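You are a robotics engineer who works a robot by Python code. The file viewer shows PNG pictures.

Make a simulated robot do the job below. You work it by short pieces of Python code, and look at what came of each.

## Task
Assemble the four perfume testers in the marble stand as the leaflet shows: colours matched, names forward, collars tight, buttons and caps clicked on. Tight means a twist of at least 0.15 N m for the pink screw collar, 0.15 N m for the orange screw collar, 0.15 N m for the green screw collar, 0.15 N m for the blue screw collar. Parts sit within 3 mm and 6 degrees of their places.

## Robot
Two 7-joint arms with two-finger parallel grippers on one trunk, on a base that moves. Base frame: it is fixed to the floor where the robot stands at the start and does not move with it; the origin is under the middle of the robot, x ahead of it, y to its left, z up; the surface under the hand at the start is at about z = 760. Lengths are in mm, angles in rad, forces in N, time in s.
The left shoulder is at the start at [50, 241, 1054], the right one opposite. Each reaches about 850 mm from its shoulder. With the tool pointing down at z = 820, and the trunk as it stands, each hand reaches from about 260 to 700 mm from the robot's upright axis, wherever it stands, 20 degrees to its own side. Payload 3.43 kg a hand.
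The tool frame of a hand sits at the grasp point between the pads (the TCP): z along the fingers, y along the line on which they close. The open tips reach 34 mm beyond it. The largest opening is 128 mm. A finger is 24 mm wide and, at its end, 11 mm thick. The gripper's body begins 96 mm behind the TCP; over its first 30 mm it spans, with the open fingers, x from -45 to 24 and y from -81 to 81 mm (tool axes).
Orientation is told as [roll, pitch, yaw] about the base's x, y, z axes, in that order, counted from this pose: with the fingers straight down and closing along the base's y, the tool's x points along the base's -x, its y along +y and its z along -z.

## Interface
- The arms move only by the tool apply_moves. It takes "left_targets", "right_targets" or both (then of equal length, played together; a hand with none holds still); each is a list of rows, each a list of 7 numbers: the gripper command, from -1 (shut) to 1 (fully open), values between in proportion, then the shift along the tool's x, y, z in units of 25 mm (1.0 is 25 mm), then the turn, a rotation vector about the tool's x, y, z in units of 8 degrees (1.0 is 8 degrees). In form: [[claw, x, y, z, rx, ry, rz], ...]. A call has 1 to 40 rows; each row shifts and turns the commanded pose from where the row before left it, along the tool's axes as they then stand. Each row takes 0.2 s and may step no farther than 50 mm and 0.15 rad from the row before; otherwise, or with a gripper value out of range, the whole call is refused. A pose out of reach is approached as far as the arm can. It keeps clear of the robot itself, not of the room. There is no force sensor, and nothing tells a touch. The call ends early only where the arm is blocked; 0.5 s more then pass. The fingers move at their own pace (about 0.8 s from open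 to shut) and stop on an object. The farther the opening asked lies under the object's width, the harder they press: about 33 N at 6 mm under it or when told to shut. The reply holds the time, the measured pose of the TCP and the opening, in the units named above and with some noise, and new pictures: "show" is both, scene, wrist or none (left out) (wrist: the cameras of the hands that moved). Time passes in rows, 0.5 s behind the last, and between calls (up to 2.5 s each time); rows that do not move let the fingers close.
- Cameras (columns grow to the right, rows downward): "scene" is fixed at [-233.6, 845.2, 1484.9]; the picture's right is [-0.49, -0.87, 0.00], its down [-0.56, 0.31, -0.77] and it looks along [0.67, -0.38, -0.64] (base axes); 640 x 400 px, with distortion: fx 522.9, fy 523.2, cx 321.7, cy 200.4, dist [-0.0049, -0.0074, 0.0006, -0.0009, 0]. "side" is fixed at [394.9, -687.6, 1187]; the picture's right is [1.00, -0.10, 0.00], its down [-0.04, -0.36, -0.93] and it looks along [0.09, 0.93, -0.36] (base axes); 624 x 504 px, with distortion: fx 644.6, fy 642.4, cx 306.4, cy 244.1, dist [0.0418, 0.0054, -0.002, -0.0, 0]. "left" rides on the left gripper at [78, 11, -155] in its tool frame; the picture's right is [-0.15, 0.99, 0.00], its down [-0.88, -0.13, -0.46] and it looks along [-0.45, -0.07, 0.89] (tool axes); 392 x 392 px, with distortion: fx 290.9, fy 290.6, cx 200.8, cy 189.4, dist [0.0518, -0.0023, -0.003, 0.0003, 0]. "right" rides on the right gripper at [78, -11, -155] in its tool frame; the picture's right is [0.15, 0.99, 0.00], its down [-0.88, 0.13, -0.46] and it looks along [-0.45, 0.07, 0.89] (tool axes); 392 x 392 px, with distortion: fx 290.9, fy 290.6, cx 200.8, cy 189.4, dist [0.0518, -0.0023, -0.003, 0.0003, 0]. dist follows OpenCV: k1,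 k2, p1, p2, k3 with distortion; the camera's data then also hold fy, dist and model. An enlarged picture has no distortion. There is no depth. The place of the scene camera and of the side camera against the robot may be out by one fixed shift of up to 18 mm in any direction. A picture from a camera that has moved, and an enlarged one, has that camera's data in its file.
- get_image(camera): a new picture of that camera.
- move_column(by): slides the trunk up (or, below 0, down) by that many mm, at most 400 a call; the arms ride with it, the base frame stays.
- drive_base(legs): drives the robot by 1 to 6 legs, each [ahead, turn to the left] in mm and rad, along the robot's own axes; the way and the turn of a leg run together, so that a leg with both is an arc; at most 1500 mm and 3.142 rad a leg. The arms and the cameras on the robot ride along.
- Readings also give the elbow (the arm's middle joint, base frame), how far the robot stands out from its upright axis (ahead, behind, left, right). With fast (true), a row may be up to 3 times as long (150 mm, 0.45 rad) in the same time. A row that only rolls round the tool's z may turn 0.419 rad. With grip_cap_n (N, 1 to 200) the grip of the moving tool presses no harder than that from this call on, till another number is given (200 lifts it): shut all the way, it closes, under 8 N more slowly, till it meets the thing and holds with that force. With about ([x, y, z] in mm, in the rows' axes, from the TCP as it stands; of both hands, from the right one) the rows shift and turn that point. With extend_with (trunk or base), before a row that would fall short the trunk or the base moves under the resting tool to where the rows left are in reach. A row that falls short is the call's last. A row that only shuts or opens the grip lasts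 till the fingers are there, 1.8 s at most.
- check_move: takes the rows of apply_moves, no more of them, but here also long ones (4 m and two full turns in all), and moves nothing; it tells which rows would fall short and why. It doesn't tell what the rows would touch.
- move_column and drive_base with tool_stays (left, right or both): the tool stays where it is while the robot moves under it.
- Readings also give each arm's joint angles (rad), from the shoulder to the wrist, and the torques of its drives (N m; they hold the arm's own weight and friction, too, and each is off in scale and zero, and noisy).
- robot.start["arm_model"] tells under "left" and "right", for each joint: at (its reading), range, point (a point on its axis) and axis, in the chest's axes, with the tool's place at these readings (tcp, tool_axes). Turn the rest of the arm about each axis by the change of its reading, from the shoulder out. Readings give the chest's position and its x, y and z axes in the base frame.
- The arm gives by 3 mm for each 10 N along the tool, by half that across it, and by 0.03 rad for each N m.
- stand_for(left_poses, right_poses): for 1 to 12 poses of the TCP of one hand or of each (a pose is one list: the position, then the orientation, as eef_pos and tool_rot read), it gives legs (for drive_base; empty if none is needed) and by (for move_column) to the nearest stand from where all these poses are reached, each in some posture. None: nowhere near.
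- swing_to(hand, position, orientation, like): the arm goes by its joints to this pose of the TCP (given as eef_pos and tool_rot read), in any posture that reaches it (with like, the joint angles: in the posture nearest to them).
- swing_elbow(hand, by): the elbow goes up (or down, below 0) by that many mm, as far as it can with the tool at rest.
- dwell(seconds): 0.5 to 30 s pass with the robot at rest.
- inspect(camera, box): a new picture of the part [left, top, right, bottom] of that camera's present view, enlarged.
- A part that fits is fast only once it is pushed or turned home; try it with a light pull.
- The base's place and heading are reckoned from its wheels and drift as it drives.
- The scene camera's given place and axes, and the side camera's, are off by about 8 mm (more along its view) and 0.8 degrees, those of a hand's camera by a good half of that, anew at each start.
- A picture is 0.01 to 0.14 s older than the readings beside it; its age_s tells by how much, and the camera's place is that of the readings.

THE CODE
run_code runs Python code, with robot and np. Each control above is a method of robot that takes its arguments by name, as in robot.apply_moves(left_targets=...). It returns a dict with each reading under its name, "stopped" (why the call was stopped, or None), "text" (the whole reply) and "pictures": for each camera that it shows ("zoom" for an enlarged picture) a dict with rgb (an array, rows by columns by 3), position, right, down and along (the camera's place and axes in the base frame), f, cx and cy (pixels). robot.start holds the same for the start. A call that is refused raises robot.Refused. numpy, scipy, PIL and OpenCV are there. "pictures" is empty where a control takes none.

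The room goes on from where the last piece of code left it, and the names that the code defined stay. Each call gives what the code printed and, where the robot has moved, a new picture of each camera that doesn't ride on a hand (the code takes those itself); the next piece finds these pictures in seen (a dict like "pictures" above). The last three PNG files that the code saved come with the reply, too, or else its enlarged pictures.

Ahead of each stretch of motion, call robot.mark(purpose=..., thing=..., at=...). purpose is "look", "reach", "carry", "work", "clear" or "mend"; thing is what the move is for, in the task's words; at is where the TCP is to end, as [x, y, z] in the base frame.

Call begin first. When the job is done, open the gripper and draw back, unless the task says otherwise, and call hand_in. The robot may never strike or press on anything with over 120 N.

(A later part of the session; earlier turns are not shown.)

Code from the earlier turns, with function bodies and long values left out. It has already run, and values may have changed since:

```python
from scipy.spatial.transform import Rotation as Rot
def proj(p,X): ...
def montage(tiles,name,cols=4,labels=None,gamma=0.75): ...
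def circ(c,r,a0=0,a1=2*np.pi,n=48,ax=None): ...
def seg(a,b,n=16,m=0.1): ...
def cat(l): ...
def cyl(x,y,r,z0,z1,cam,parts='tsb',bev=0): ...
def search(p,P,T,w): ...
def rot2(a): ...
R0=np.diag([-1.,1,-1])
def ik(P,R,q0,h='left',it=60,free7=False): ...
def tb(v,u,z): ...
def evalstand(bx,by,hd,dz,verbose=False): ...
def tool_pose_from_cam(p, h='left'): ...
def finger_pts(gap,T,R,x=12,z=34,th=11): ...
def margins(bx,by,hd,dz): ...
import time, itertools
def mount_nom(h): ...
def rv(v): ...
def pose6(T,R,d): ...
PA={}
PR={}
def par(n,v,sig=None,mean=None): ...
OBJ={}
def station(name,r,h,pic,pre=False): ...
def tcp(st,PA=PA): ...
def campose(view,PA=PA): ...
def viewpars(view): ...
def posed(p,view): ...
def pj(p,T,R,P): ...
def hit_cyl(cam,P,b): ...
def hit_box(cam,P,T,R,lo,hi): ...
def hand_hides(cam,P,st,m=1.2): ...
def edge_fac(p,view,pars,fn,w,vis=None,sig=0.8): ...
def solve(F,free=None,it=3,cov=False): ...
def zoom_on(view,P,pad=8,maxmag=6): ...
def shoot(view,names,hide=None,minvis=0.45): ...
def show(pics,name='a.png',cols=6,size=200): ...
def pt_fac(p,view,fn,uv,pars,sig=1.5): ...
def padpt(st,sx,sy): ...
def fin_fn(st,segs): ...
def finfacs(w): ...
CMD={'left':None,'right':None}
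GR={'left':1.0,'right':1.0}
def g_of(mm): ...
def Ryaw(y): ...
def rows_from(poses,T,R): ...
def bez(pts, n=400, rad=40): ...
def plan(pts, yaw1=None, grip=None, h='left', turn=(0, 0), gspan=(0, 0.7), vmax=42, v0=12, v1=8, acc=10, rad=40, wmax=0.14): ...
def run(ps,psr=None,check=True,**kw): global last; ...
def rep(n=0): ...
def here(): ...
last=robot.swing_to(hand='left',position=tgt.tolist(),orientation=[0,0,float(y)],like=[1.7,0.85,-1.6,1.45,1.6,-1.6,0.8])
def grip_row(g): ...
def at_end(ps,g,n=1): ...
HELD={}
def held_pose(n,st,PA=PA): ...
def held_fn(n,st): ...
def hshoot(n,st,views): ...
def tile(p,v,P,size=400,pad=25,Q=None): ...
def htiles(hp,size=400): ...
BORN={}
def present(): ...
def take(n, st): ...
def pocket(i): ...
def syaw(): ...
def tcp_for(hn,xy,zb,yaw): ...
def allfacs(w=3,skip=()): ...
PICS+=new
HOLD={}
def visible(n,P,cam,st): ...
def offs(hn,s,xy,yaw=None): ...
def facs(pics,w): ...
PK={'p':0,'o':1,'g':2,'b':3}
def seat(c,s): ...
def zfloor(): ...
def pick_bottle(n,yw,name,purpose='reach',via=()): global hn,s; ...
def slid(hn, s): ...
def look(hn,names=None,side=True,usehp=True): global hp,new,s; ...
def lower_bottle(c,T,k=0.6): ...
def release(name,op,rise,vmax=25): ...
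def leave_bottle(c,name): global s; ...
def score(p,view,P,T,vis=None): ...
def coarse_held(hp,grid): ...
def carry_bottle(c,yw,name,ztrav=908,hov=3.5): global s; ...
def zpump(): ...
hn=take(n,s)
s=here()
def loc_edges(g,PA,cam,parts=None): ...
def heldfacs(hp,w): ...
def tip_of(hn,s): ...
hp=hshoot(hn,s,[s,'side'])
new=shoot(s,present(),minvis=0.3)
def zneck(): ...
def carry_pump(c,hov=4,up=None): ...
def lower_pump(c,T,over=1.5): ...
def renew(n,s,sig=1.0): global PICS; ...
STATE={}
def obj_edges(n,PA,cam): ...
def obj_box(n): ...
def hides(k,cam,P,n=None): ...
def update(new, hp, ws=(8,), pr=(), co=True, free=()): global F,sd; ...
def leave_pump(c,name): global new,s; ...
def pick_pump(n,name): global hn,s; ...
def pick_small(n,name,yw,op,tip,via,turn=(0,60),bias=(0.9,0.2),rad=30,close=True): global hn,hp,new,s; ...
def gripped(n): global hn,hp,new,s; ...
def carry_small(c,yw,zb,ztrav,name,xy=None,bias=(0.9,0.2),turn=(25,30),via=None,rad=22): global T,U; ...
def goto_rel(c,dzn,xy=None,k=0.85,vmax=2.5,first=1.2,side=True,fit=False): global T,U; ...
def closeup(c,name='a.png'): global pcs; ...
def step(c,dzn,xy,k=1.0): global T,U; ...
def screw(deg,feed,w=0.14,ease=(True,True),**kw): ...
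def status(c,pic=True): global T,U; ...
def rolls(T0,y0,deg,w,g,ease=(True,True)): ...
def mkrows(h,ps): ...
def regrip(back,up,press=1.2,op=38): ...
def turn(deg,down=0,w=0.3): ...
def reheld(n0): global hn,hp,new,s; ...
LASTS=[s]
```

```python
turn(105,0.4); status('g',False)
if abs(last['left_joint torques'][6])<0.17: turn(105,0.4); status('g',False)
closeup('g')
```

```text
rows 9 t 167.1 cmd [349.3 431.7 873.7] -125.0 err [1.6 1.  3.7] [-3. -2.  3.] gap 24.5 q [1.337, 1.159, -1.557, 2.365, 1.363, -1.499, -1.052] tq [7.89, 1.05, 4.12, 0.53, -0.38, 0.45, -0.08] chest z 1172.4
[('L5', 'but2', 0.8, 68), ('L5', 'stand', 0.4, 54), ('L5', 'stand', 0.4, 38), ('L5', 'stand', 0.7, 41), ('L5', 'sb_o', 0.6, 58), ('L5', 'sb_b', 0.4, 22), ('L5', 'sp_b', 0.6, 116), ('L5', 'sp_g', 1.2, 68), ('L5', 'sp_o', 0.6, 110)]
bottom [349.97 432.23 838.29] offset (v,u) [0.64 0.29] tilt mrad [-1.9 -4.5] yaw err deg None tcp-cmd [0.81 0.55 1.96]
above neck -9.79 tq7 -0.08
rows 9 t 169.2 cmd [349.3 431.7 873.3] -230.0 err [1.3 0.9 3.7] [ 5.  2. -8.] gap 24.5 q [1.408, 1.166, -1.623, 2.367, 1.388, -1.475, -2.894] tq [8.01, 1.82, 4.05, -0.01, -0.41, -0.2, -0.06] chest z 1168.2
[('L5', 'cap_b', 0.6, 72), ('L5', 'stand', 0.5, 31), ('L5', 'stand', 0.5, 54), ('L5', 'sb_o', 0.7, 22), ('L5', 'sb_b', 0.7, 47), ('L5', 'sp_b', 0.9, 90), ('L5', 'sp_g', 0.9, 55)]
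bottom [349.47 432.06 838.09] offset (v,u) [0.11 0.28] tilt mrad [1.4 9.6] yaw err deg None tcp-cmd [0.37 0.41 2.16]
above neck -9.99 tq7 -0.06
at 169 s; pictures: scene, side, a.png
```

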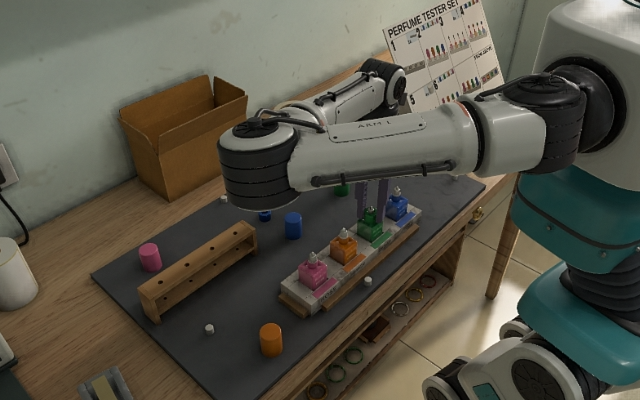

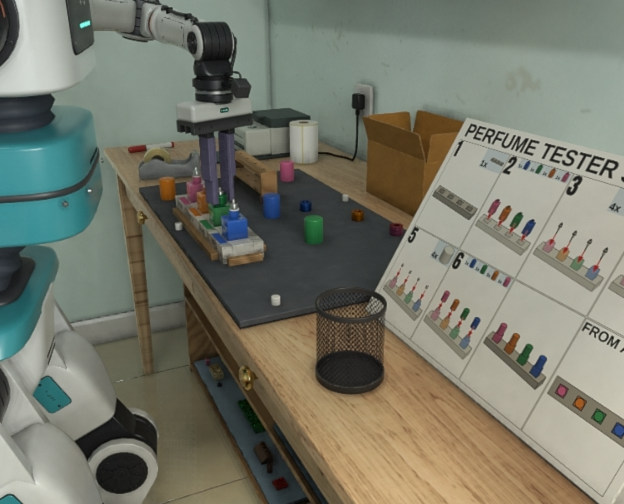

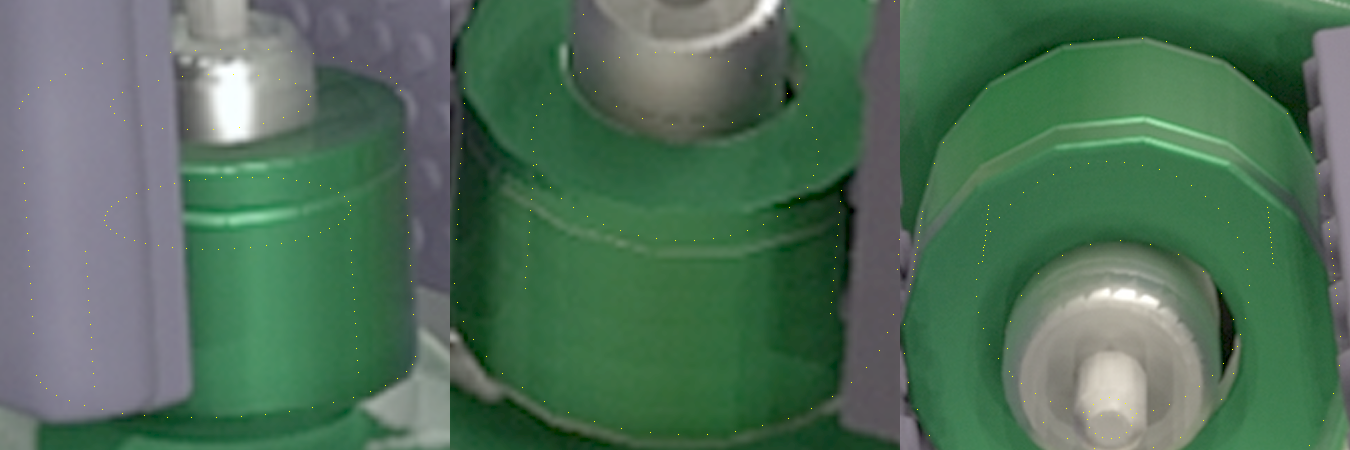

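```python
LASTS=[s]
regrip(330,1.0); reheld('h_col_g'); T,U=offs(hn,s,PA['sb_g'][:2])
for k,dn in enumerate((1.2,0.45,0.45)):
    turn(110,dn); status('g',False)
    if abs(last['left_joint torques'][6])>0.17: break
closeup('g')
```

```text
rows 21 t 174.8 cmd [349.2 431.8 874.3] 100.0 err [1.3 0.7 2.8] [ 3.  0. -4.] gap 24.2 q [1.171, 1.154, -1.375, 2.365, 1.34, -1.564, 2.855] tq [8.08, 2.48, 4.39, 1.46, -0.03, 0.04, 0.02] chest z 1171.5
[('L5', 'but2', 0.6, 72), ('L5', 'cap_b', 0.6, 31), ('L5', 'col_b', 0.7, 75), ('L5', 'stand', 0.4, 33), ('L5', 'stand', 0.3, 55), ('L5', 'sb_b', 0.7, 66), ('L5', 'sp_b', 0.9, 104)]
[('L5', 'but2', 0.6, 72), ('L5', 'cap_b', 0.6, 31), ('L5', 'col_b', 0.6, 74), ('L5', 'stand', 0.4, 33), ('L5', 'stand', 0.3, 56), ('L5', 'sb_b', 0.8, 64), ('L5', 'sp_b', 0.9, 108), ('L5', 'h_col_g_L58', 0.5, 37)]
h_col_g_L58 [  0.5   -0.03 -37.14   0.71   1.85   0.  ] [0.1  0.06 0.26 5.51 6.37 1.  ]
bottom [349.33 432.59 838.13] offset (v,u) [0.15 0.83] tilt mrad [3.6 3.5] yaw err deg None tcp-cmd [0.32 0.33 0.96]
rows 9 t 177.0 cmd [349.2 431.8 873.1] -10.0 err [-0.1  0.1  1.9] [-3.  3. -0.] gap 24.2 q [1.251, 1.159, -1.47, 2.367, 1.349, -1.527, 0.946] tq [8.58, 1.18, 4.54, 0.93, -0.09, -0.03, -0.05] chest z 1172.0
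[('L5', 'but2', 1.4, 63), ('L5', 'cap_b', 0.5, 72), ('L5', 'stand', 0.5, 53), ('L5', 'stand', 0.6, 35), ('L5', 'stand', 0.6, 30), ('L5', 'sb_o', 0.5, 56), ('L5', 'sb_b', 0.6, 27), ('L5', 'sp_b', 0.7, 49), ('L5', 'sp_g', 1.3, 54), ('L5', 'sp_o', 0.7, 111)]
bottom [349.77 431.72 837.86] offset (v,u) [ 0.3  -0.14] tilt mrad [5.4 0.3] yaw err deg None tcp-cmd [0.22 0.06 1.89]
above neck -10.22 tq7 -0.05
rows 9 t 179.5 cmd [349.2 431.8 872.7] -120.0 err [1.1 1.  1.9] [ 1. -1.  0.] gap 24.2 q [1.34, 1.164, -1.564, 2.367, 1.361, -1.494, -0.969] tq [7.9, 1.46, 4.63, 0.97, -0.05, 0.09, -0.02] chest z 1170.7
[('L6', 'but2', 0.8, 72), ('L6', 'stand', 0.4, 63), ('L6', 'stand', 0.4, 43), ('L6', 'stand', 0.4, 36), ('L6', 'sb_o', 0.7, 56), ('L6', 'sb_b', 0.5, 21), ('L6', 'sp_b', 0.7, 75), ('L6', 'sp_g', 0.8, 55), ('L6', 'sp_o', 0.6, 111)]
bottom [349.58 432.1  837.24] offset (v,u) [0.24 0.28] tilt mrad [-0.4 -2.1] yaw err deg None tcp-cmd [0.71 0.67 1.73]
above neck -10.84 tq7 -0.02
rows 9 t 181.6 cmd [349.2 431.8 872.2] -230.0 err [-0.5 -0.2  3. ] [4. 3. 2.] gap 24.2 q [1.395, 1.166, -1.62, 2.368, 1.375, -1.47, -2.883] tq [7.75, 1.92, 3.72, 0.35, -0.31, -0.24, -0.08] chest z 1168.5
[('L6', 'cap_b', 0.5, 72), ('L6', 'stand', 0.5, 32), ('L6', 'stand', 0.4, 53), ('L6', 'sb_b', 0.7, 49), ('L6', 'sp_b', 0.7, 92), ('L6', 'sp_g', 1.1, 35)]
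bottom [349.07 431.91 836.97] offset (v,u) [-0.31  0.25] tilt mrad [0.4 6.6] yaw err deg None tcp-cmd [ 0.22 -0.14  1.91]
above neck -11.11 tq7 -0.08
at 182 s; pictures: scene, side, a.png
```

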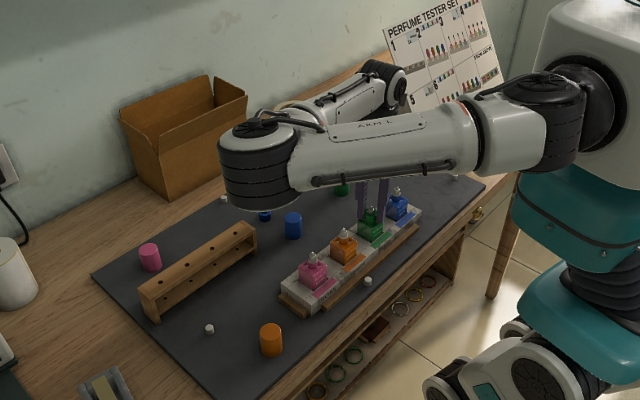

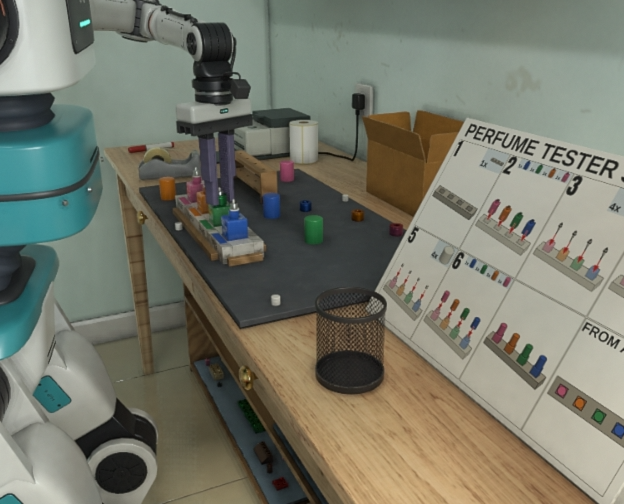

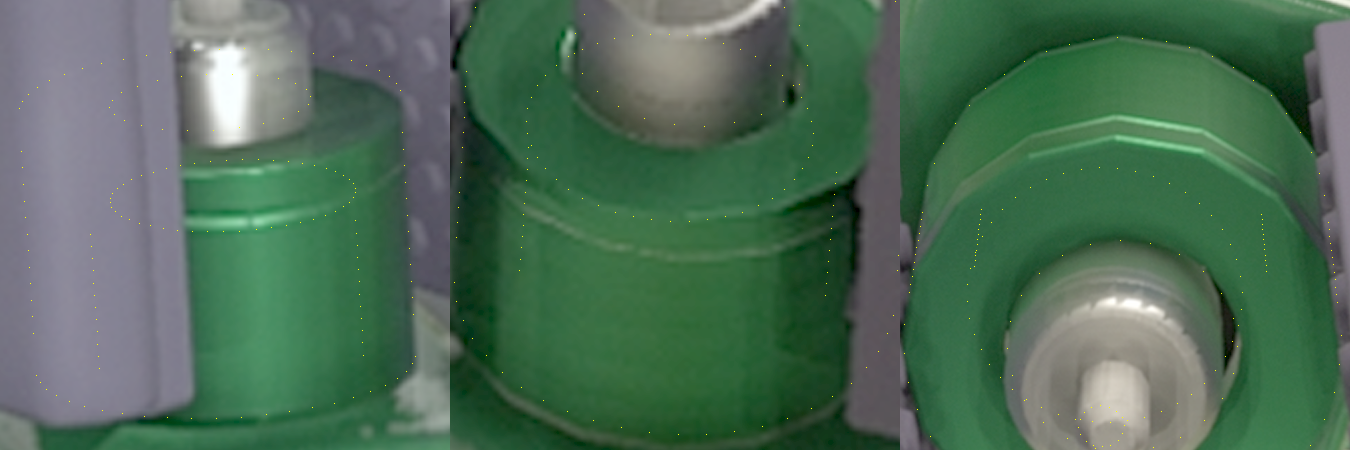

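```python
LASTS=[s]
regrip(330,0.9); reheld('h_col_g'); T,U=offs(hn,s,PA['sb_g'][:2])
for k,dn in enumerate((1.0,0.3,0.3,0.3)):
    turn(82.5,dn); status('g',False)
    if abs(last['left_joint torques'][6])>0.17: break
closeup('g')
```

```text
rows 21 t 187.4 cmd [348.9 432.2 873.1] 100.0 err [0.6 0.2 3.5] [-3. -2.  4.] gap 22.7 q [1.213, 1.159, -1.415, 2.372, 1.346, -1.553, 2.871] tq [8.32, 1.83, 4.45, 1.28, -0.08, 0.01, -0.02] chest z 1168.4
[('L6', 'but2', 0.6, 72), ('L6', 'cap_b', 0.6, 33), ('L6', 'col_b', 0.7, 80), ('L6', 'stand', 0.4, 34), ('L6', 'stand', 0.3, 57), ('L6', 'sb_b', 0.8, 61), ('L6', 'sp_b', 1.0, 109)]
[('L6', 'but2', 0.6, 72), ('L6', 'cap_b', 0.6, 33), ('L6', 'col_b', 0.7, 80), ('L6', 'stand', 0.4, 34), ('L6', 'stand', 0.3, 57), ('L6', 'sb_b', 0.8, 61), ('L6', 'sp_b', 0.9, 108), ('L6', 'h_col_g_L62', 0.5, 29)]
h_col_g_L62 [ -0.46   0.03 -37.65   1.1   -0.74   0.  ] [0.1  0.07 0.26 5.3  5.91 1.  ]
bottom [349.33 431.85 836.97] offset (v,u) [-0.08  0.12] tilt mrad [-0.4 -2.1] yaw err deg None tcp-cmd [0.33 0.03 1.52]
rows 7 t 189.2 cmd [348.9 432.2 872.1] 17.5 err [0.3 0.1 4.1] [-1. -3. -0.] gap 22.7 q [1.246, 1.162, -1.461, 2.37, 1.346, -1.529, 1.428] tq [7.86, 1.41, 3.88, 1.01, 0.07, -0.05, -0.06] chest z 1169.0
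[('L6', 'but2', 1.1, 72), ('L6', 'stand', 0.5, 36), ('L6', 'stand', 0.8, 27), ('L6', 'stand', 0.4, 53), ('L6', 'sb_o', 0.6, 59), ('L6', 'sb_b', 0.3, 50), ('L6', 'sp_b', 0.6, 110), ('L6', 'sp_g', 0.7, 55), ('L6', 'sp_o', 0.5, 110)]
bottom [348.69 432.04 836.69] offset (v,u) [-0.63  0.5 ] tilt mrad [-1.6  0.2] yaw err deg None tcp-cmd [ 0.2  -0.02  2.24]
above neck -11.39 tq7 -0.06
rows 7 t 191.2 cmd [348.9 432.2 871.8] -65.0 err [1.1 0.7 3.8] [0. 2. 0.] gap 24.1 q [1.295, 1.161, -1.522, 2.368, 1.349, -1.51, -0.005] tq [8.72, 1.48, 4.31, 0.29, -0.58, -0.27, -0.11] chest z 1171.3
[('L6', 'but2', 1.0, 70), ('L6', 'cap_b', 0.7, 49), ('L6', 'cap_g', 0.6, 41), ('L6', 'stand', 0.8, 49), ('L6', 'stand', 1.1, 30), ('L6', 'sb_o', 1.4, 29), ('L6', 'sp_g', 1.2, 76), ('L6', 'sp_o', 0.8, 92)]
bottom [349.17 432.91 836.26] offset (v,u) [0.09 1.18] tilt mrad [ 3.9 -1.5] yaw err deg None tcp-cmd [0.64 0.19 2.11]
above neck -11.82 tq7 -0.11
rows 7 t 193.2 cmd [348.9 432.2 871.5] -147.5 err [-0.7  0.4  2.4] [ 0. -1.  2.] gap 23.0 q [1.353, 1.162, -1.578, 2.367, 1.361, -1.489, -1.44] tq [8.01, 0.69, 4.5, 1.59, 0.12, 0.0, -0.17] chest z 1169.0
[('L6', 'but2', 0.7, 64), ('L6', 'stand', 0.4, 34), ('L6', 'stand', 0.4, 56), ('L6', 'sb_o', 0.6, 58), ('L6', 'sb_b', 0.8, 47), ('L6', 'sp_b', 0.7, 113), ('L6', 'sp_g', 0.9, 71), ('L6', 'sp_o', 0.7, 110)]
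bottom [350.06 432.49 834.81] offset (v,u) [0.8  0.51] tilt mrad [ 0.4 -0.1] yaw err deg None tcp-cmd [ 0.77 -0.01  0.96]
above neck -13.27 tq7 -0.17
rows 7 t 195.1 cmd [348.9 432.2 871.2] -230.0 err [-0.8 -0.   2.9] [3. 2. 3.] gap 23.2 q [1.401, 1.164, -1.63, 2.367, 1.374, -1.466, -2.88] tq [8.66, 1.94, 4.57, 0.53, -0.32, -0.19, 0.03] chest z 1168.6
[('L6', 'cap_b', 0.5, 72), ('L6', 'stand', 0.6, 32), ('L6', 'stand', 0.5, 53), ('L6', 'sb_b', 0.7, 58), ('L6', 'sp_b', 0.6, 90), ('L6', 'sp_g', 1.4, 57)]
bottom [349.65 431.55 835.32] offset (v,u) [ 0.13 -0.26] tilt mrad [4.7 3.7] yaw err deg None tcp-cmd [ 0.61 -0.17  1.76]
above neck -12.76 tq7 0.03
at 195 s; pictures: scene, side, a.png
```

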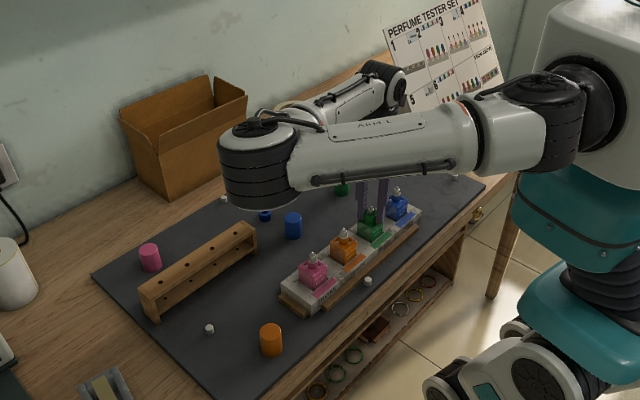

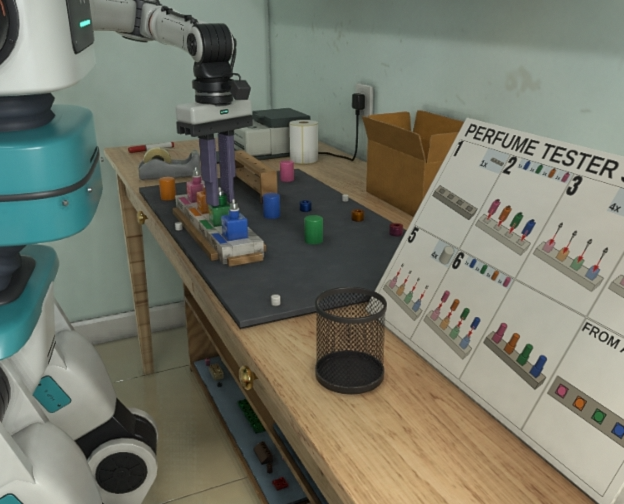

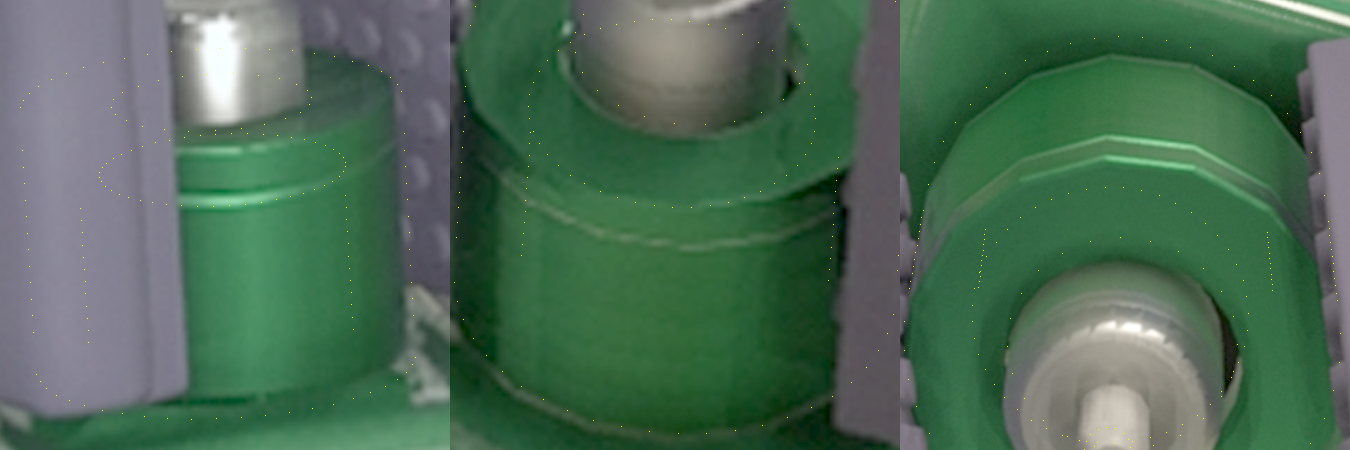

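```python
def phase(st,hn):
    # turn of the collar's 16 facets against the fingers, from its top outline
    Tc,Uc=held_pose(hn,st); p=zoom_on(st,circ(Tc+[0,0,17.5],13)[0],4); best=[]
    for a in np.arange(0,22.5,0.75):
        V=[Tc+Uc@[12.42*np.cos(np.radians(a+22.5*i)),12.42*np.sin(np.radians(a+22.5*i)),17.45] for i in range(17)]
        P,Tn=cat([seg(V[i],V[i+1],6,0.08) for i in range(16)]); ok=visible(None,P,campose(st)[0],st); e,n_,k=search(posed(p,st),P[ok],Tn[ok],5)
        r=((proj(posed(p,st),P[ok])-e)*n_).sum(1); A=np.c_[n_,np.ones(len(r))*0]; A=np.c_[n_,((proj(posed(p,st),P[ok])-proj(posed(p,st),Tc+[0,0,17.5]))*n_).sum(1)/100]
        r=r-A@np.linalg.lstsq(A[k>0],r[k>0],rcond=None)[0]; best.append((np.mean(np.minimum(r[k>0]**2,2)),a))
    return min(best)[1],p
def regrip(back,up,op=38,**kw):
    T0,y0=CMD['left']; ax=T0+[0,0,up]; g=g_of(op)
    ps=[(T0,y0,g),(ax,y0,g)]+rolls(ax,y0,back,0.41,g); y1=ps[-1][1]
    run(ps+[(ax,y1,-1)]*3,**kw)
regrip(140,1.8,grip_cap_n=200)
s=here(); hn='h_col_g_'+s; HELD[hn]='col'; HOLD[s]=hn; par(hn,[0,0,-37.6,0,0,0],[1,0.15,0.5,8,8,1])
new=shoot(s,[k for k in present() if k!='sp_g'],minvis=0.3); hp=hshoot(hn,s,[s,'side']); update(new,hp,pr=[hn]); T,U=offs(hn,s,PA['sb_g'][:2]); print(T[2]-zneck())
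a0,pa=phase(s,hn); print('phase',a0)
turn(12,0,0.07); status('g',False); a1,pb=phase(s,hn); print('phase',a1)
montage([pa['rgb'],pb['rgb']],'a.png',2,gamma=.6)
```

```text
rows 12 t 199.1 cmd [348.9 432.2 873. ] -90.0 err [ 0.2 -0.5  1.8] [0. 0. 6.] gap 23.4 q [1.347, 1.161, -1.566, 2.368, 1.367, -1.497, -0.435] tq [8.52, 0.78, 4.44, 1.19, -0.04, -0.09, -0.02] chest z 1168.5
[('L6', 'but2', 0.9, 72), ('L6', 'stand', 0.3, 55), ('L6', 'stand', 0.5, 31), ('L6', 'sb_o', 0.6, 70), ('L6', 'sp_o', 0.9, 104), ('L6', 'h_col_g_L67', 0.6, 32), ('si', 'h_col_g_L67', 0.8, 36)]
h_col_g_L67 [ -1.26  -0.12 -38.07  -1.77  -6.09  -0.  ] [0.08 0.07 0.18 4.77 4.33 1.  ]
bottom [349.79 432.99 835.76] offset (v,u) [0.71 1.07] tilt mrad [3.9 5.2] yaw err deg None tcp-cmd [ 1.11 -0.53  0.82]
-12.323209257314716
phase 15.75
rows 4 t 200.2 cmd [348.9 432.2 873. ] -102.0 err [-0.3  0.1  0.6] [-6. -1. 11.] gap 22.8 q [1.347, 1.161, -1.566, 2.368, 1.368, -1.497, -0.637] tq [8.41, 1.32, 4.79, 1.33, -0.27, -0.03, -0.37] chest z 1168.5
[('L6', 'but2', 1.0, 70), ('L6', 'stand', 0.5, 56), ('L6', 'stand', 0.6, 35), ('L6', 'stand', 0.5, 28), ('L6', 'sb_o', 0.5, 62), ('L6', 'sp_g', 0.9, 76), ('L6', 'sp_o', 0.8, 106)]
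bottom [349.49 432.91 836.39] offset (v,u) [0.4  1.09] tilt mrad [8.8 4.2] yaw err deg None tcp-cmd [ 0.7  -0.63  1.45]
above neck -11.69 tq7 -0.37
phase 21.0
at 200 s; pictures: scene, side, a.png
```

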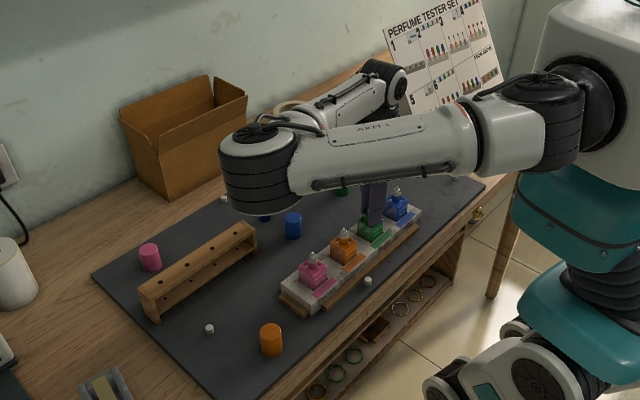

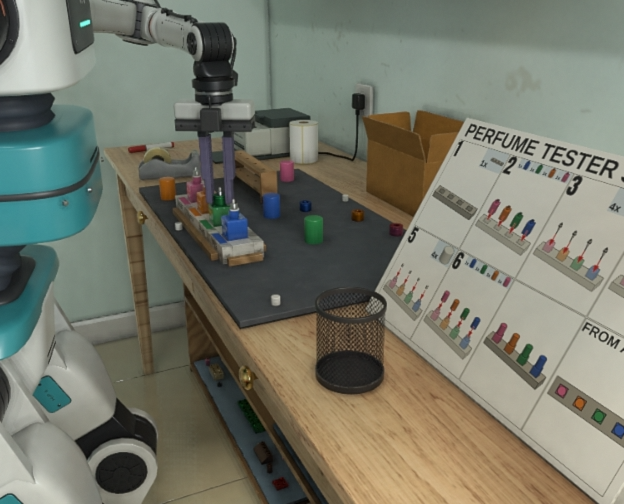

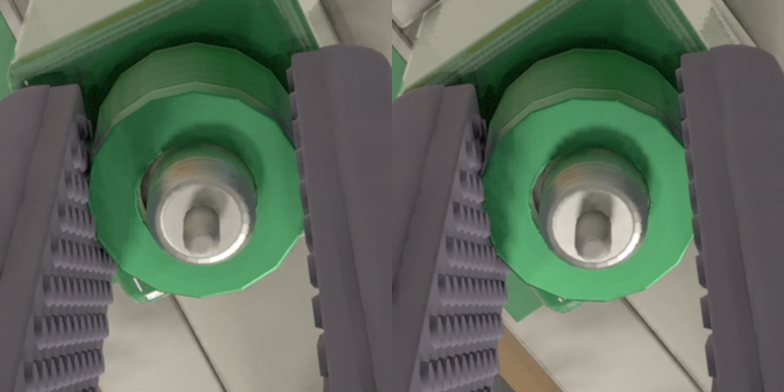

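```python
def bottle_fit(c,s,views=None,name='a.png',state=2):
    b='sb_'+c; renew(b,s,[1.5,1.5,2]); STATE[b]=state
    pb=[]
    for v in views or (s,'side'):
        pb+=shoot(v,[b],s,0.15)
    best=None; x0=PA[b].copy(); pre=[(p,v,campose(v)[0]) for p,v,_,_ in pb]
    for d in itertools.product(np.arange(-1,1.1,.5),np.arange(-1,1.1,.5),np.radians(np.arange(-6,4.1,1))*20):
        PA[b]=np.r_[pocket(PK[c]),syaw()*20]+d; sc=0
        for p,v,cam in pre:
            P,Tn=obj_edges(b,PA,cam); sc+=score(p,v,P,Tn,visible(b,P,cam,s))
        if best is None or sc>best[0]: best=(sc,PA[b].copy())
    PA[b]=best[1]; PR[b]=(best[1].copy(),np.array([1,1,1.]))
    for w in (5,3): Fb=facs(pb,w); sd=solve(Fb,free=[b],cov=True)
    PICS.extend(pb); print('in pocket',rot2(-syaw())@(PA[b][:2]-pocket(PK[c])),'yaw',np.degrees(PA[b][2]/20-syaw()).round(2),sd,[(round(f['rms'],1),len(f['w'])) for f in Fb])
    show(pb,name,cols=3,size=450); return np.degrees(PA[b][2]/20-syaw())
dy=bottle_fit('g',s)
```

```text
in pocket [1.02 0.51] yaw -1.16 {'sb_g': array([0.36, 0.66, 0.67])} [(0.3, 6), (0.4, 9)]
at 200 s; pictures: a.png
```

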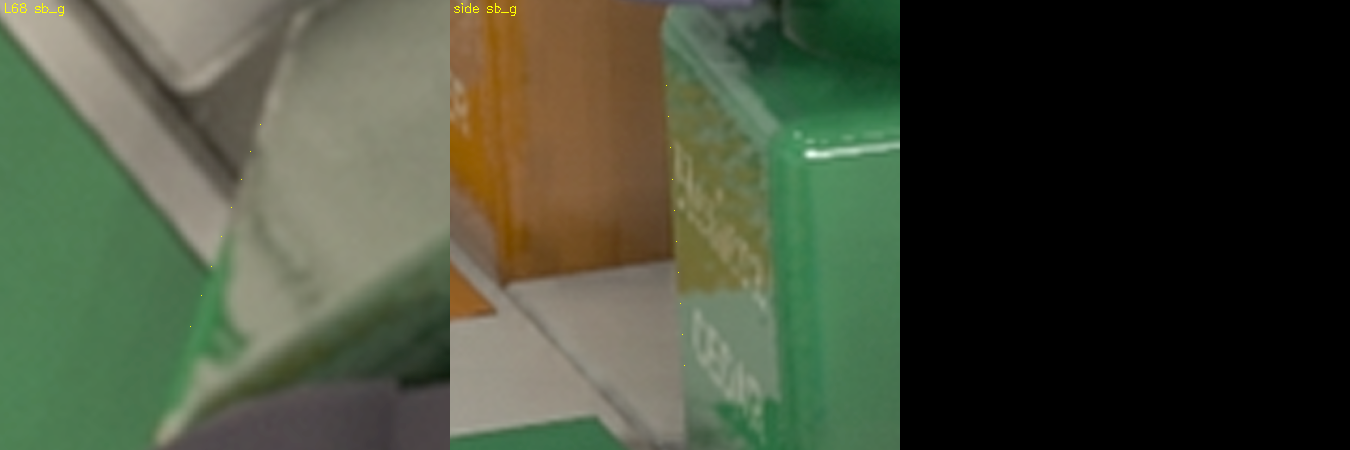

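```python
x=PA['sb_g']; z=PA['zf'][0]
def box_lines(xy,yaw,z,hw=17.78,n=30):
    R=rot2(yaw); c=[np.r_[xy+R@np.array(v)*hw,z] for v in [(1,1),(-1,1),(-1,-1),(1,-1),(1,1)]]
    return cat([seg(c[i],c[i+1],n,0.05) for i in range(4)])[0]
Q=box_lines(pocket(2),syaw(),zneck()-13,26); ph=zoom_on(s,np.vstack([Q,Q-[0,0,34]]),2); psn=zoom_on('scene',Q); psd=zoom_on('side',Q)
tl=[]
for p,v in ((ph,s),(psn,'scene')):
    for a in (0,-4):
        E=np.vstack([box_lines(T[:2],syaw()+np.radians(a),z+55.4,17.2),box_lines(T[:2],syaw()+np.radians(a),z+22),box_lines(pocket(2),syaw(),z+22,18.9,12)])
        tl.append(tile(p,v,E,600,Q=np.vstack([Q,Q-[0,0,34]]),pad=0))
montage(tl,'a.png',2,gamma=.6)
```

```text
at 200 s; pictures: a.png
```

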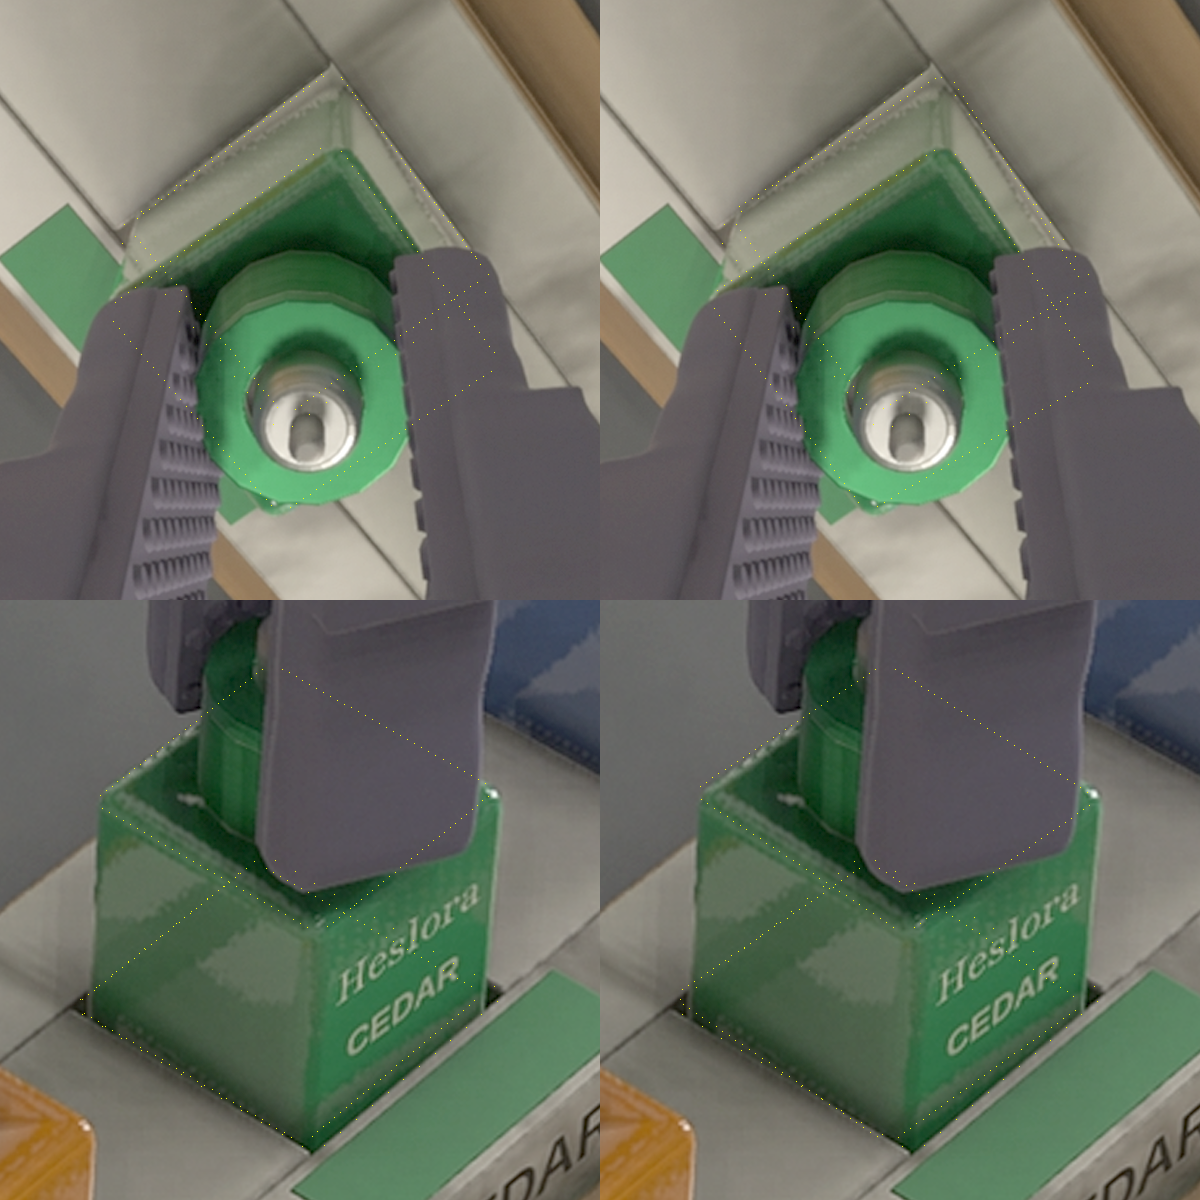

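```python
_oe2=obj_edges
def obj_edges(n,PA,cam):
    if n[:3]=='sc_':
        x=PA[n]; z=PA['zf'][0]+PA['bot'][3]+x[2]; d=PA['col']; return cyl(x[0],x[1],d[0],z,z+d[1],cam,'ts')
    if n[:3]=='sp_' and STATE.get(n,0)==1:
        x=PA[n]; d=PA['pum']; z=PA['zf'][0]+PA['bot'][3]+x[2]
        return cat([cyl(x[0],x[1],d[3],z+6.3,z+10.5,cam,'s'),cyl(x[0],x[1],d[3],z,z+d[4],cam,'f',0.5),cyl(x[0],x[1],d[5],z+d[4]+1.5,z+d[6],cam,'sf',0.3)])
    return _oe2(n,PA,cam)
_ob2=obj_box
def obj_box(n):
    if n[:3]=='sc_': return PA[n][0],PA[n][1],12.8,zneck()-12,zneck()+5.6
    return _ob2(n)
_h2=hides
def hides(k,cam,P,n=None):
    if n is not None and n[:3]=='sp_' and k[:3]=='sc_' and n[3]==k[3]: return np.zeros(len(P),bool)
    return _h2(k,cam,P,n)
def leave_collar(c,name,back=4.0,spin=0):
    global s,new
    T0,y0=CMD['left']; y1=y0+np.radians(back)
    run([(T0,(y0+y1)/2,-1),(T0,y1,-1)])
    robot.mark(purpose='clear',thing=name,at=(T0+[0,0,44]).tolist())
    g=g_of(42); ps=grip_row(g); GR['left']=g
    run(ps+plan([T0+[0,0,44]],y1+np.radians(spin),turn=(12,0),vmax=18,v0=10,v1=14,acc=8))
    s=here(); b='sb_'+c; p_='sp_'+c; n='sc_'+c
    renew(p_,s); STATE[p_]=1; renew(b,s); STATE[b]=2; OBJ[n]='col'; BORN[n]=int(s[1:]); par(n,[*pocket(PK[c]),-11.8],[2,2,1]); PA[p_][:2]=PA[n][:2]; PA[b][:2]=PA[n][:2]
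    new=shoot(s,[k for k in present() if k not in(b,p_,n)],minvis=0.3); update(new,[])
    n2=shoot(s,[n,p_,b],minvis=0.2)+shoot('side',[n,p_,b],s,0.2); PICS.extend(n2)
    for k in (n,p_,b):
        pk=[p for p in n2 if p[2]==k]; best=None; x0=PA[k].copy()
        if k!=n: x0[:2]=PA[n][:2]
        pre=[(p,v,campose(v)[0]) for p,v,_,_ in pk]
        for d in itertools.product(np.arange(-1.2,1.3,.3),np.arange(-1.2,1.3,.3),[0] if k!=b else syaw()*20-x0[2]+np.radians([-4,-2,0,2])*20):
            PA[k]=x0+d; sc=0
            for p,v,cam in pre:
                P,Tn=obj_edges(k,PA,cam); sc+=score(p,v,P,Tn,visible(k,P,cam,s))
            if best is None or sc>best[0]: best=(sc,PA[k].copy())
        PA[k]=best[1]; PR[k]=(best[1].copy(),np.array([1,1,1.]))
        for w in (4,3): solve(facs(pk,w),free=[k],it=2)
        print(k,'in pocket',rot2(-syaw())@(PA[k][:2]-pocket(PK[c])),'yaw' if k==b else 'z',np.degrees(PA[k][2]/20-syaw()).round(2) if k==b else PA[k][2].round(2))
    show(n2,'b.png',cols=3,size=380)
leave_collar('g','green collar',4.0,20)
```

```text
rows 2 t 200.8 cmd [348.9 432.2 873. ] -98.0 err [0.  0.5 0.6] [-3. -4.  1.] gap 22.6 q [1.344, 1.162, -1.56, 2.368, 1.368, -1.497, -0.581] tq [7.86, 0.78, 4.67, 1.21, -0.16, -0.18, 0.01] chest z 1168.5
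rows 5 t 202.7 cmd [348.9 432.2 917. ] -78.0 err [ 1.  -0.3  1.5] [ 2.  1. -2.] gap 41.4 q [1.419, 1.173, -1.463, 2.395, 1.506, -1.592, -0.227] tq [8.82, 1.37, 4.58, 0.75, 0.08, -0.11, -0.09] chest z 1168.5
[('L6', 'but2', 0.8, 72), ('L6', 'cap_g', 0.5, 71), ('L6', 'stand', 0.6, 67), ('L6', 'stand', 0.7, 43), ('L6', 'stand', 0.4, 27), ('L6', 'sb_o', 0.9, 70), ('L6', 'sb_b', 0.7, 42), ('L6', 'sp_b', 0.5, 115), ('L6', 'sp_o', 1.2, 98)]
sc_g in pocket [0.64 0.18] z -12.6
sp_g in pocket [1.07 0.34] z 0.05
Traceback (most recent call last):
  File "code79", line 42, in <module>
    leave_collar('g','green collar',4.0,20)
    ~~~~~~~~~~~~^^^^^^^^^^^^^^^^^^^^^^^^^^^
  File "code79", line 39, in leave_collar
    for w in (4,3): solve(facs(pk,w),free=[k],it=2)
                    ~~~~~^^^^^^^^^^^^^^^^^^^^^^^^^^
  File "code22", line 94, in solve
    r=f['f'](PA); cols=[];idx=[]
  File "code22", line 84, in f
    Tc,Rc=campose(view,PA); return ((pj(intr,Tc,Rc,fn(PA,cam)[0][i])-e)*nn).sum(1)
                                                   ~~~~~~~~~~~~~^^^
IndexError: index 40 is out of bounds for axis 0 with size 40
at 203 s; pictures: scene, side, 1055_zoom.png, 1056_zoom.png, 1057_zoom.png
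```

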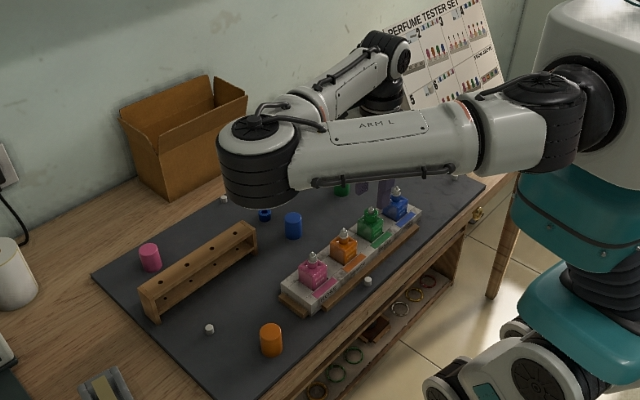

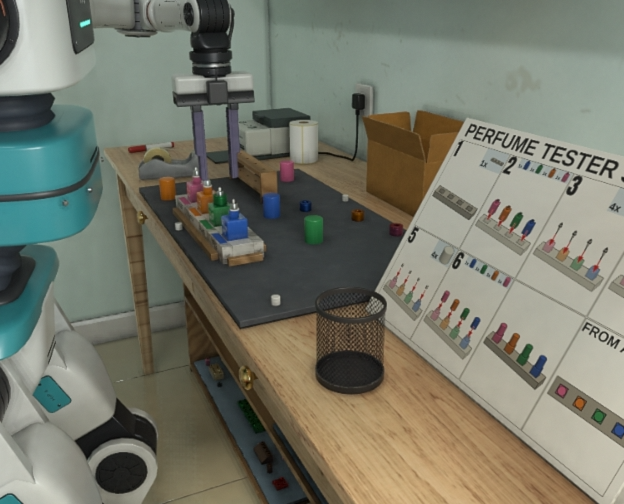

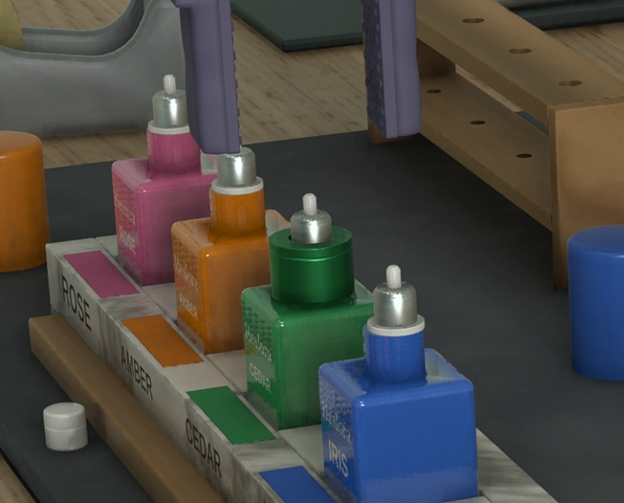

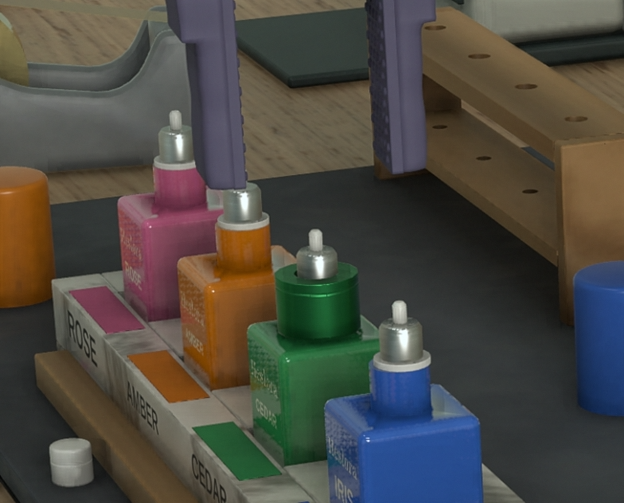

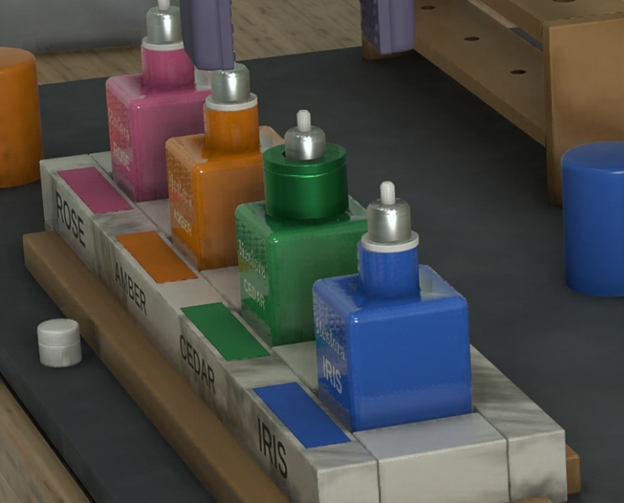

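```python
def sb_edges(x,y,yaw,hw,z0,z1,cam,ref,rb=2.0):
    cam=np.array(cam); l=[]; c=np.array([x,y]); dirs=[(1,0),(0,1),(-1,0),(0,-1)]; N=[rot2(yaw)@np.array(v,float) for v in dirs]; N0=[rot2(ref[1])@np.array(v,float) for v in dirs]
    vis=[(cam[:2]-ref[0]-17.8*n)@n>0 for n in N0]
    def sil(a,b,out,n=12):
        P,T=seg(a,b,n,0.1); w=np.cross(T,P-cam); w/=np.linalg.norm(w,axis=1)[:,None]; w*=np.sign(w@out)[:,None]; return P+rb*w,T
    h=hw-rb
    for i in range(4):
        n,n2=N[i],N[(i+1)%4]
        if vis[i]!=vis[(i+1)%4]: q=c+h*(n+n2); l.append(sil([*q,z0+rb],[*q,z1-rb],np.array([*(n+n2),0])))
        if not vis[i]: l.append(sil([*(c+h*(n+n2)),z1-rb],[*(c+h*(n-n2)),z1-rb],np.array([*n,1]),16))
    return cat(l)
POCK=[pocket(i).copy() for i in range(4)]; SY=syaw()
_oe3=obj_edges
def obj_edges(n,PA,cam):
    if n[:3]=='sb_':
        d=PA['bot']; x=PA[n]; z=PA['zf'][0]; stt=STATE.get(n,0)
        l=[sb_edges(x[0],x[1],x[2]/20,d[0],z+22,z+d[1],cam,(POCK[PK[n[3]]],SY))]
        if stt==0: l+=[circ([x[0],x[1],z+d[3]],d[2],n=32),circ([x[0],x[1],z+d[3]],d[4],n=24)]
        if stt==1: l.append(cyl(x[0],x[1],d[2],z+d[1],z+d[3],cam,'s'))
        return cat(l)
    return _oe3(n,PA,cam)
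def fit_parts(c,ks,name='b.png',views=None,rng_=1.2):
    n2=[]
    for v in views or (s,'side'): n2+=shoot(v,ks,s,0.2)
    PICS.extend(n2)
    for k in ks:
        pk=[p for p in n2 if p[2]==k]; best=None; x0=PA[k].copy(); isb=k[:3]=='sb_'
        if k!=ks[0]: x0[:2]=PA[ks[0]][:2]
        pre=[(p,v,campose(v)[0]) for p,v,_,_ in pk]; g=np.linspace(-rng_,rng_,9)
        for d in itertools.product(g,g,[0] if not isb else syaw()*20-x0[2]+np.radians([-4,-2,0,2])*20):
            PA[k]=x0+d; sc=0
            for p,v,cam in pre:
                P,Tn=obj_edges(k,PA,cam); sc+=score(p,v,P,Tn,visible(k,P,cam,s))
            if best is None or sc>best[0]: best=(sc,PA[k].copy())
        PA[k]=best[1]; PR[k]=(best[1].copy(),np.array([1,1,1.]))
        for w in (5,4,3): Fk=facs(pk,w); solve(Fk,free=[k],it=2)
        print(k,'in pocket',rot2(-syaw())@(PA[k][:2]-pocket(PK[c])),'yaw' if isb else 'z',np.degrees(PA[k][2]/20-syaw()).round(2) if isb else PA[k][2].round(2),[(round(f['rms'],1),len(f['w'])) for f in Fk])
    show(n2,name,cols=3,size=380)
PICS[:]=[p for p in PICS if not(p[3]==s and p[2] in('sc_g','sp_g','sb_g'))]
fit_parts('g',['sc_g','sp_g','sb_g'],views=(s,'side','scene'))
def leave_collar(c,name,back=4.0,spin=0):
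    global s,new
    T0,y0=CMD['left']; y1=y0+np.radians(back)
    run([(T0,(y0+y1)/2,-1),(T0,y1,-1)])
    robot.mark(purpose='clear',thing=name,at=(T0+[0,0,44]).tolist())
    g=g_of(42); ps=grip_row(g); GR['left']=g
    run(ps+plan([T0+[0,0,44]],y1+np.radians(spin),turn=(12,0),vmax=18,v0=10,v1=14,acc=8))
    s=here(); b='sb_'+c; p_='sp_'+c; n='sc_'+c
    renew(p_,s); STATE[p_]=1; renew(b,s); STATE[b]=2; OBJ[n]='col'; BORN[n]=int(s[1:]); par(n,[*pocket(PK[c]),-12.3],[2,2,1]); PA[p_][:2]=PA[n][:2]; PA[b][:2]=PA[n][:2]
    new=shoot(s,[k for k in present() if k not in(b,p_,n)],minvis=0.3); update(new,[]); fit_parts(c,[n,p_,b])
```

```text
sc_g in pocket [0.68 0.35] z -12.72 [(1.0, 64), (0.5, 61), (0.5, 61)]
sp_g in pocket [1.06 0.36] z 0.05 [(0.7, 88), (0.6, 90), (0.4, 93)]
sb_g in pocket [0.9  0.66] yaw 0.94 [(0.7, 40), (0.4, 22), (0.8, 30)]
at 203 s; pictures: b.png
```

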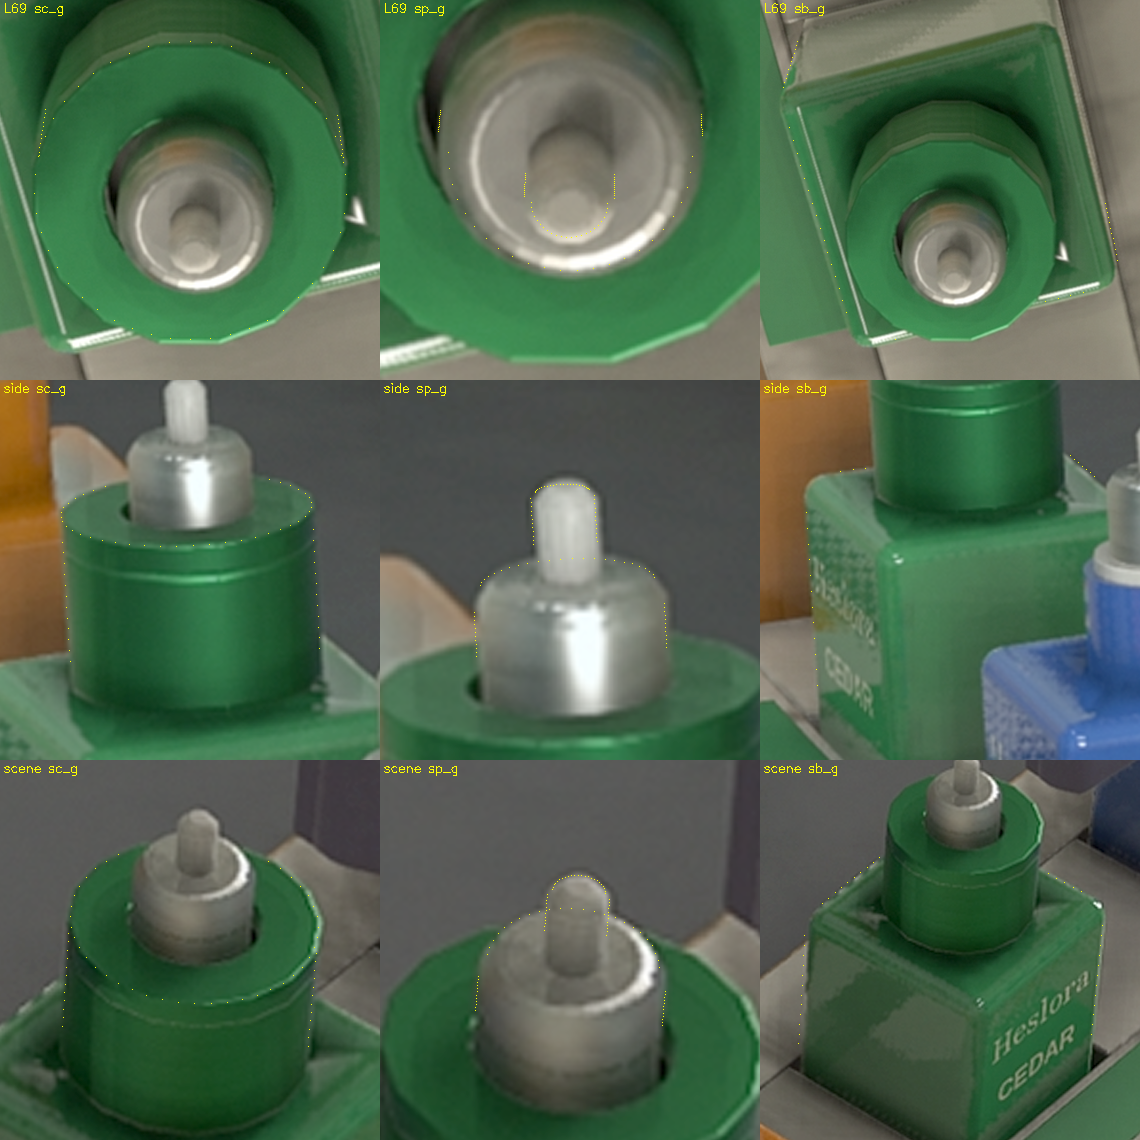

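```python
T0=CMD['left'][0]
pick_small('col_b','blue collar',np.radians(0),None or 42,5.0,lambda t:[[*t[:2],T0[2]-14]],turn=(0,40),rad=45,bias=(0.5,0.4))
```

```text
rows 19 t 207.3 cmd [517.1 571.2 808.9] 0.0 err [0.1 1.3 1.5] [-3. -1.  2.] gap 23.6 q [1.236, 1.005, -1.494, 1.491, 1.407, -1.351, 0.415] tq [12.83, 2.52, 5.48, 0.85, 0.01, -0.02, -0.02] chest z 1172.2
[('L7', 'cap_b', 0.6, 69)]
in hand [  0.21  -1.02 -38.47]
[('L7', 'cap_b', 0.6, 69), ('L7', 'h_col_b', 0.6, 55)]
h_col_b [  0.08  -0.09 -37.63  -1.04  -4.23   0.  ] [0.16 0.1  0.41 6.93 7.   1.  ]
at 207 s; pictures: scene, side, a.png
```

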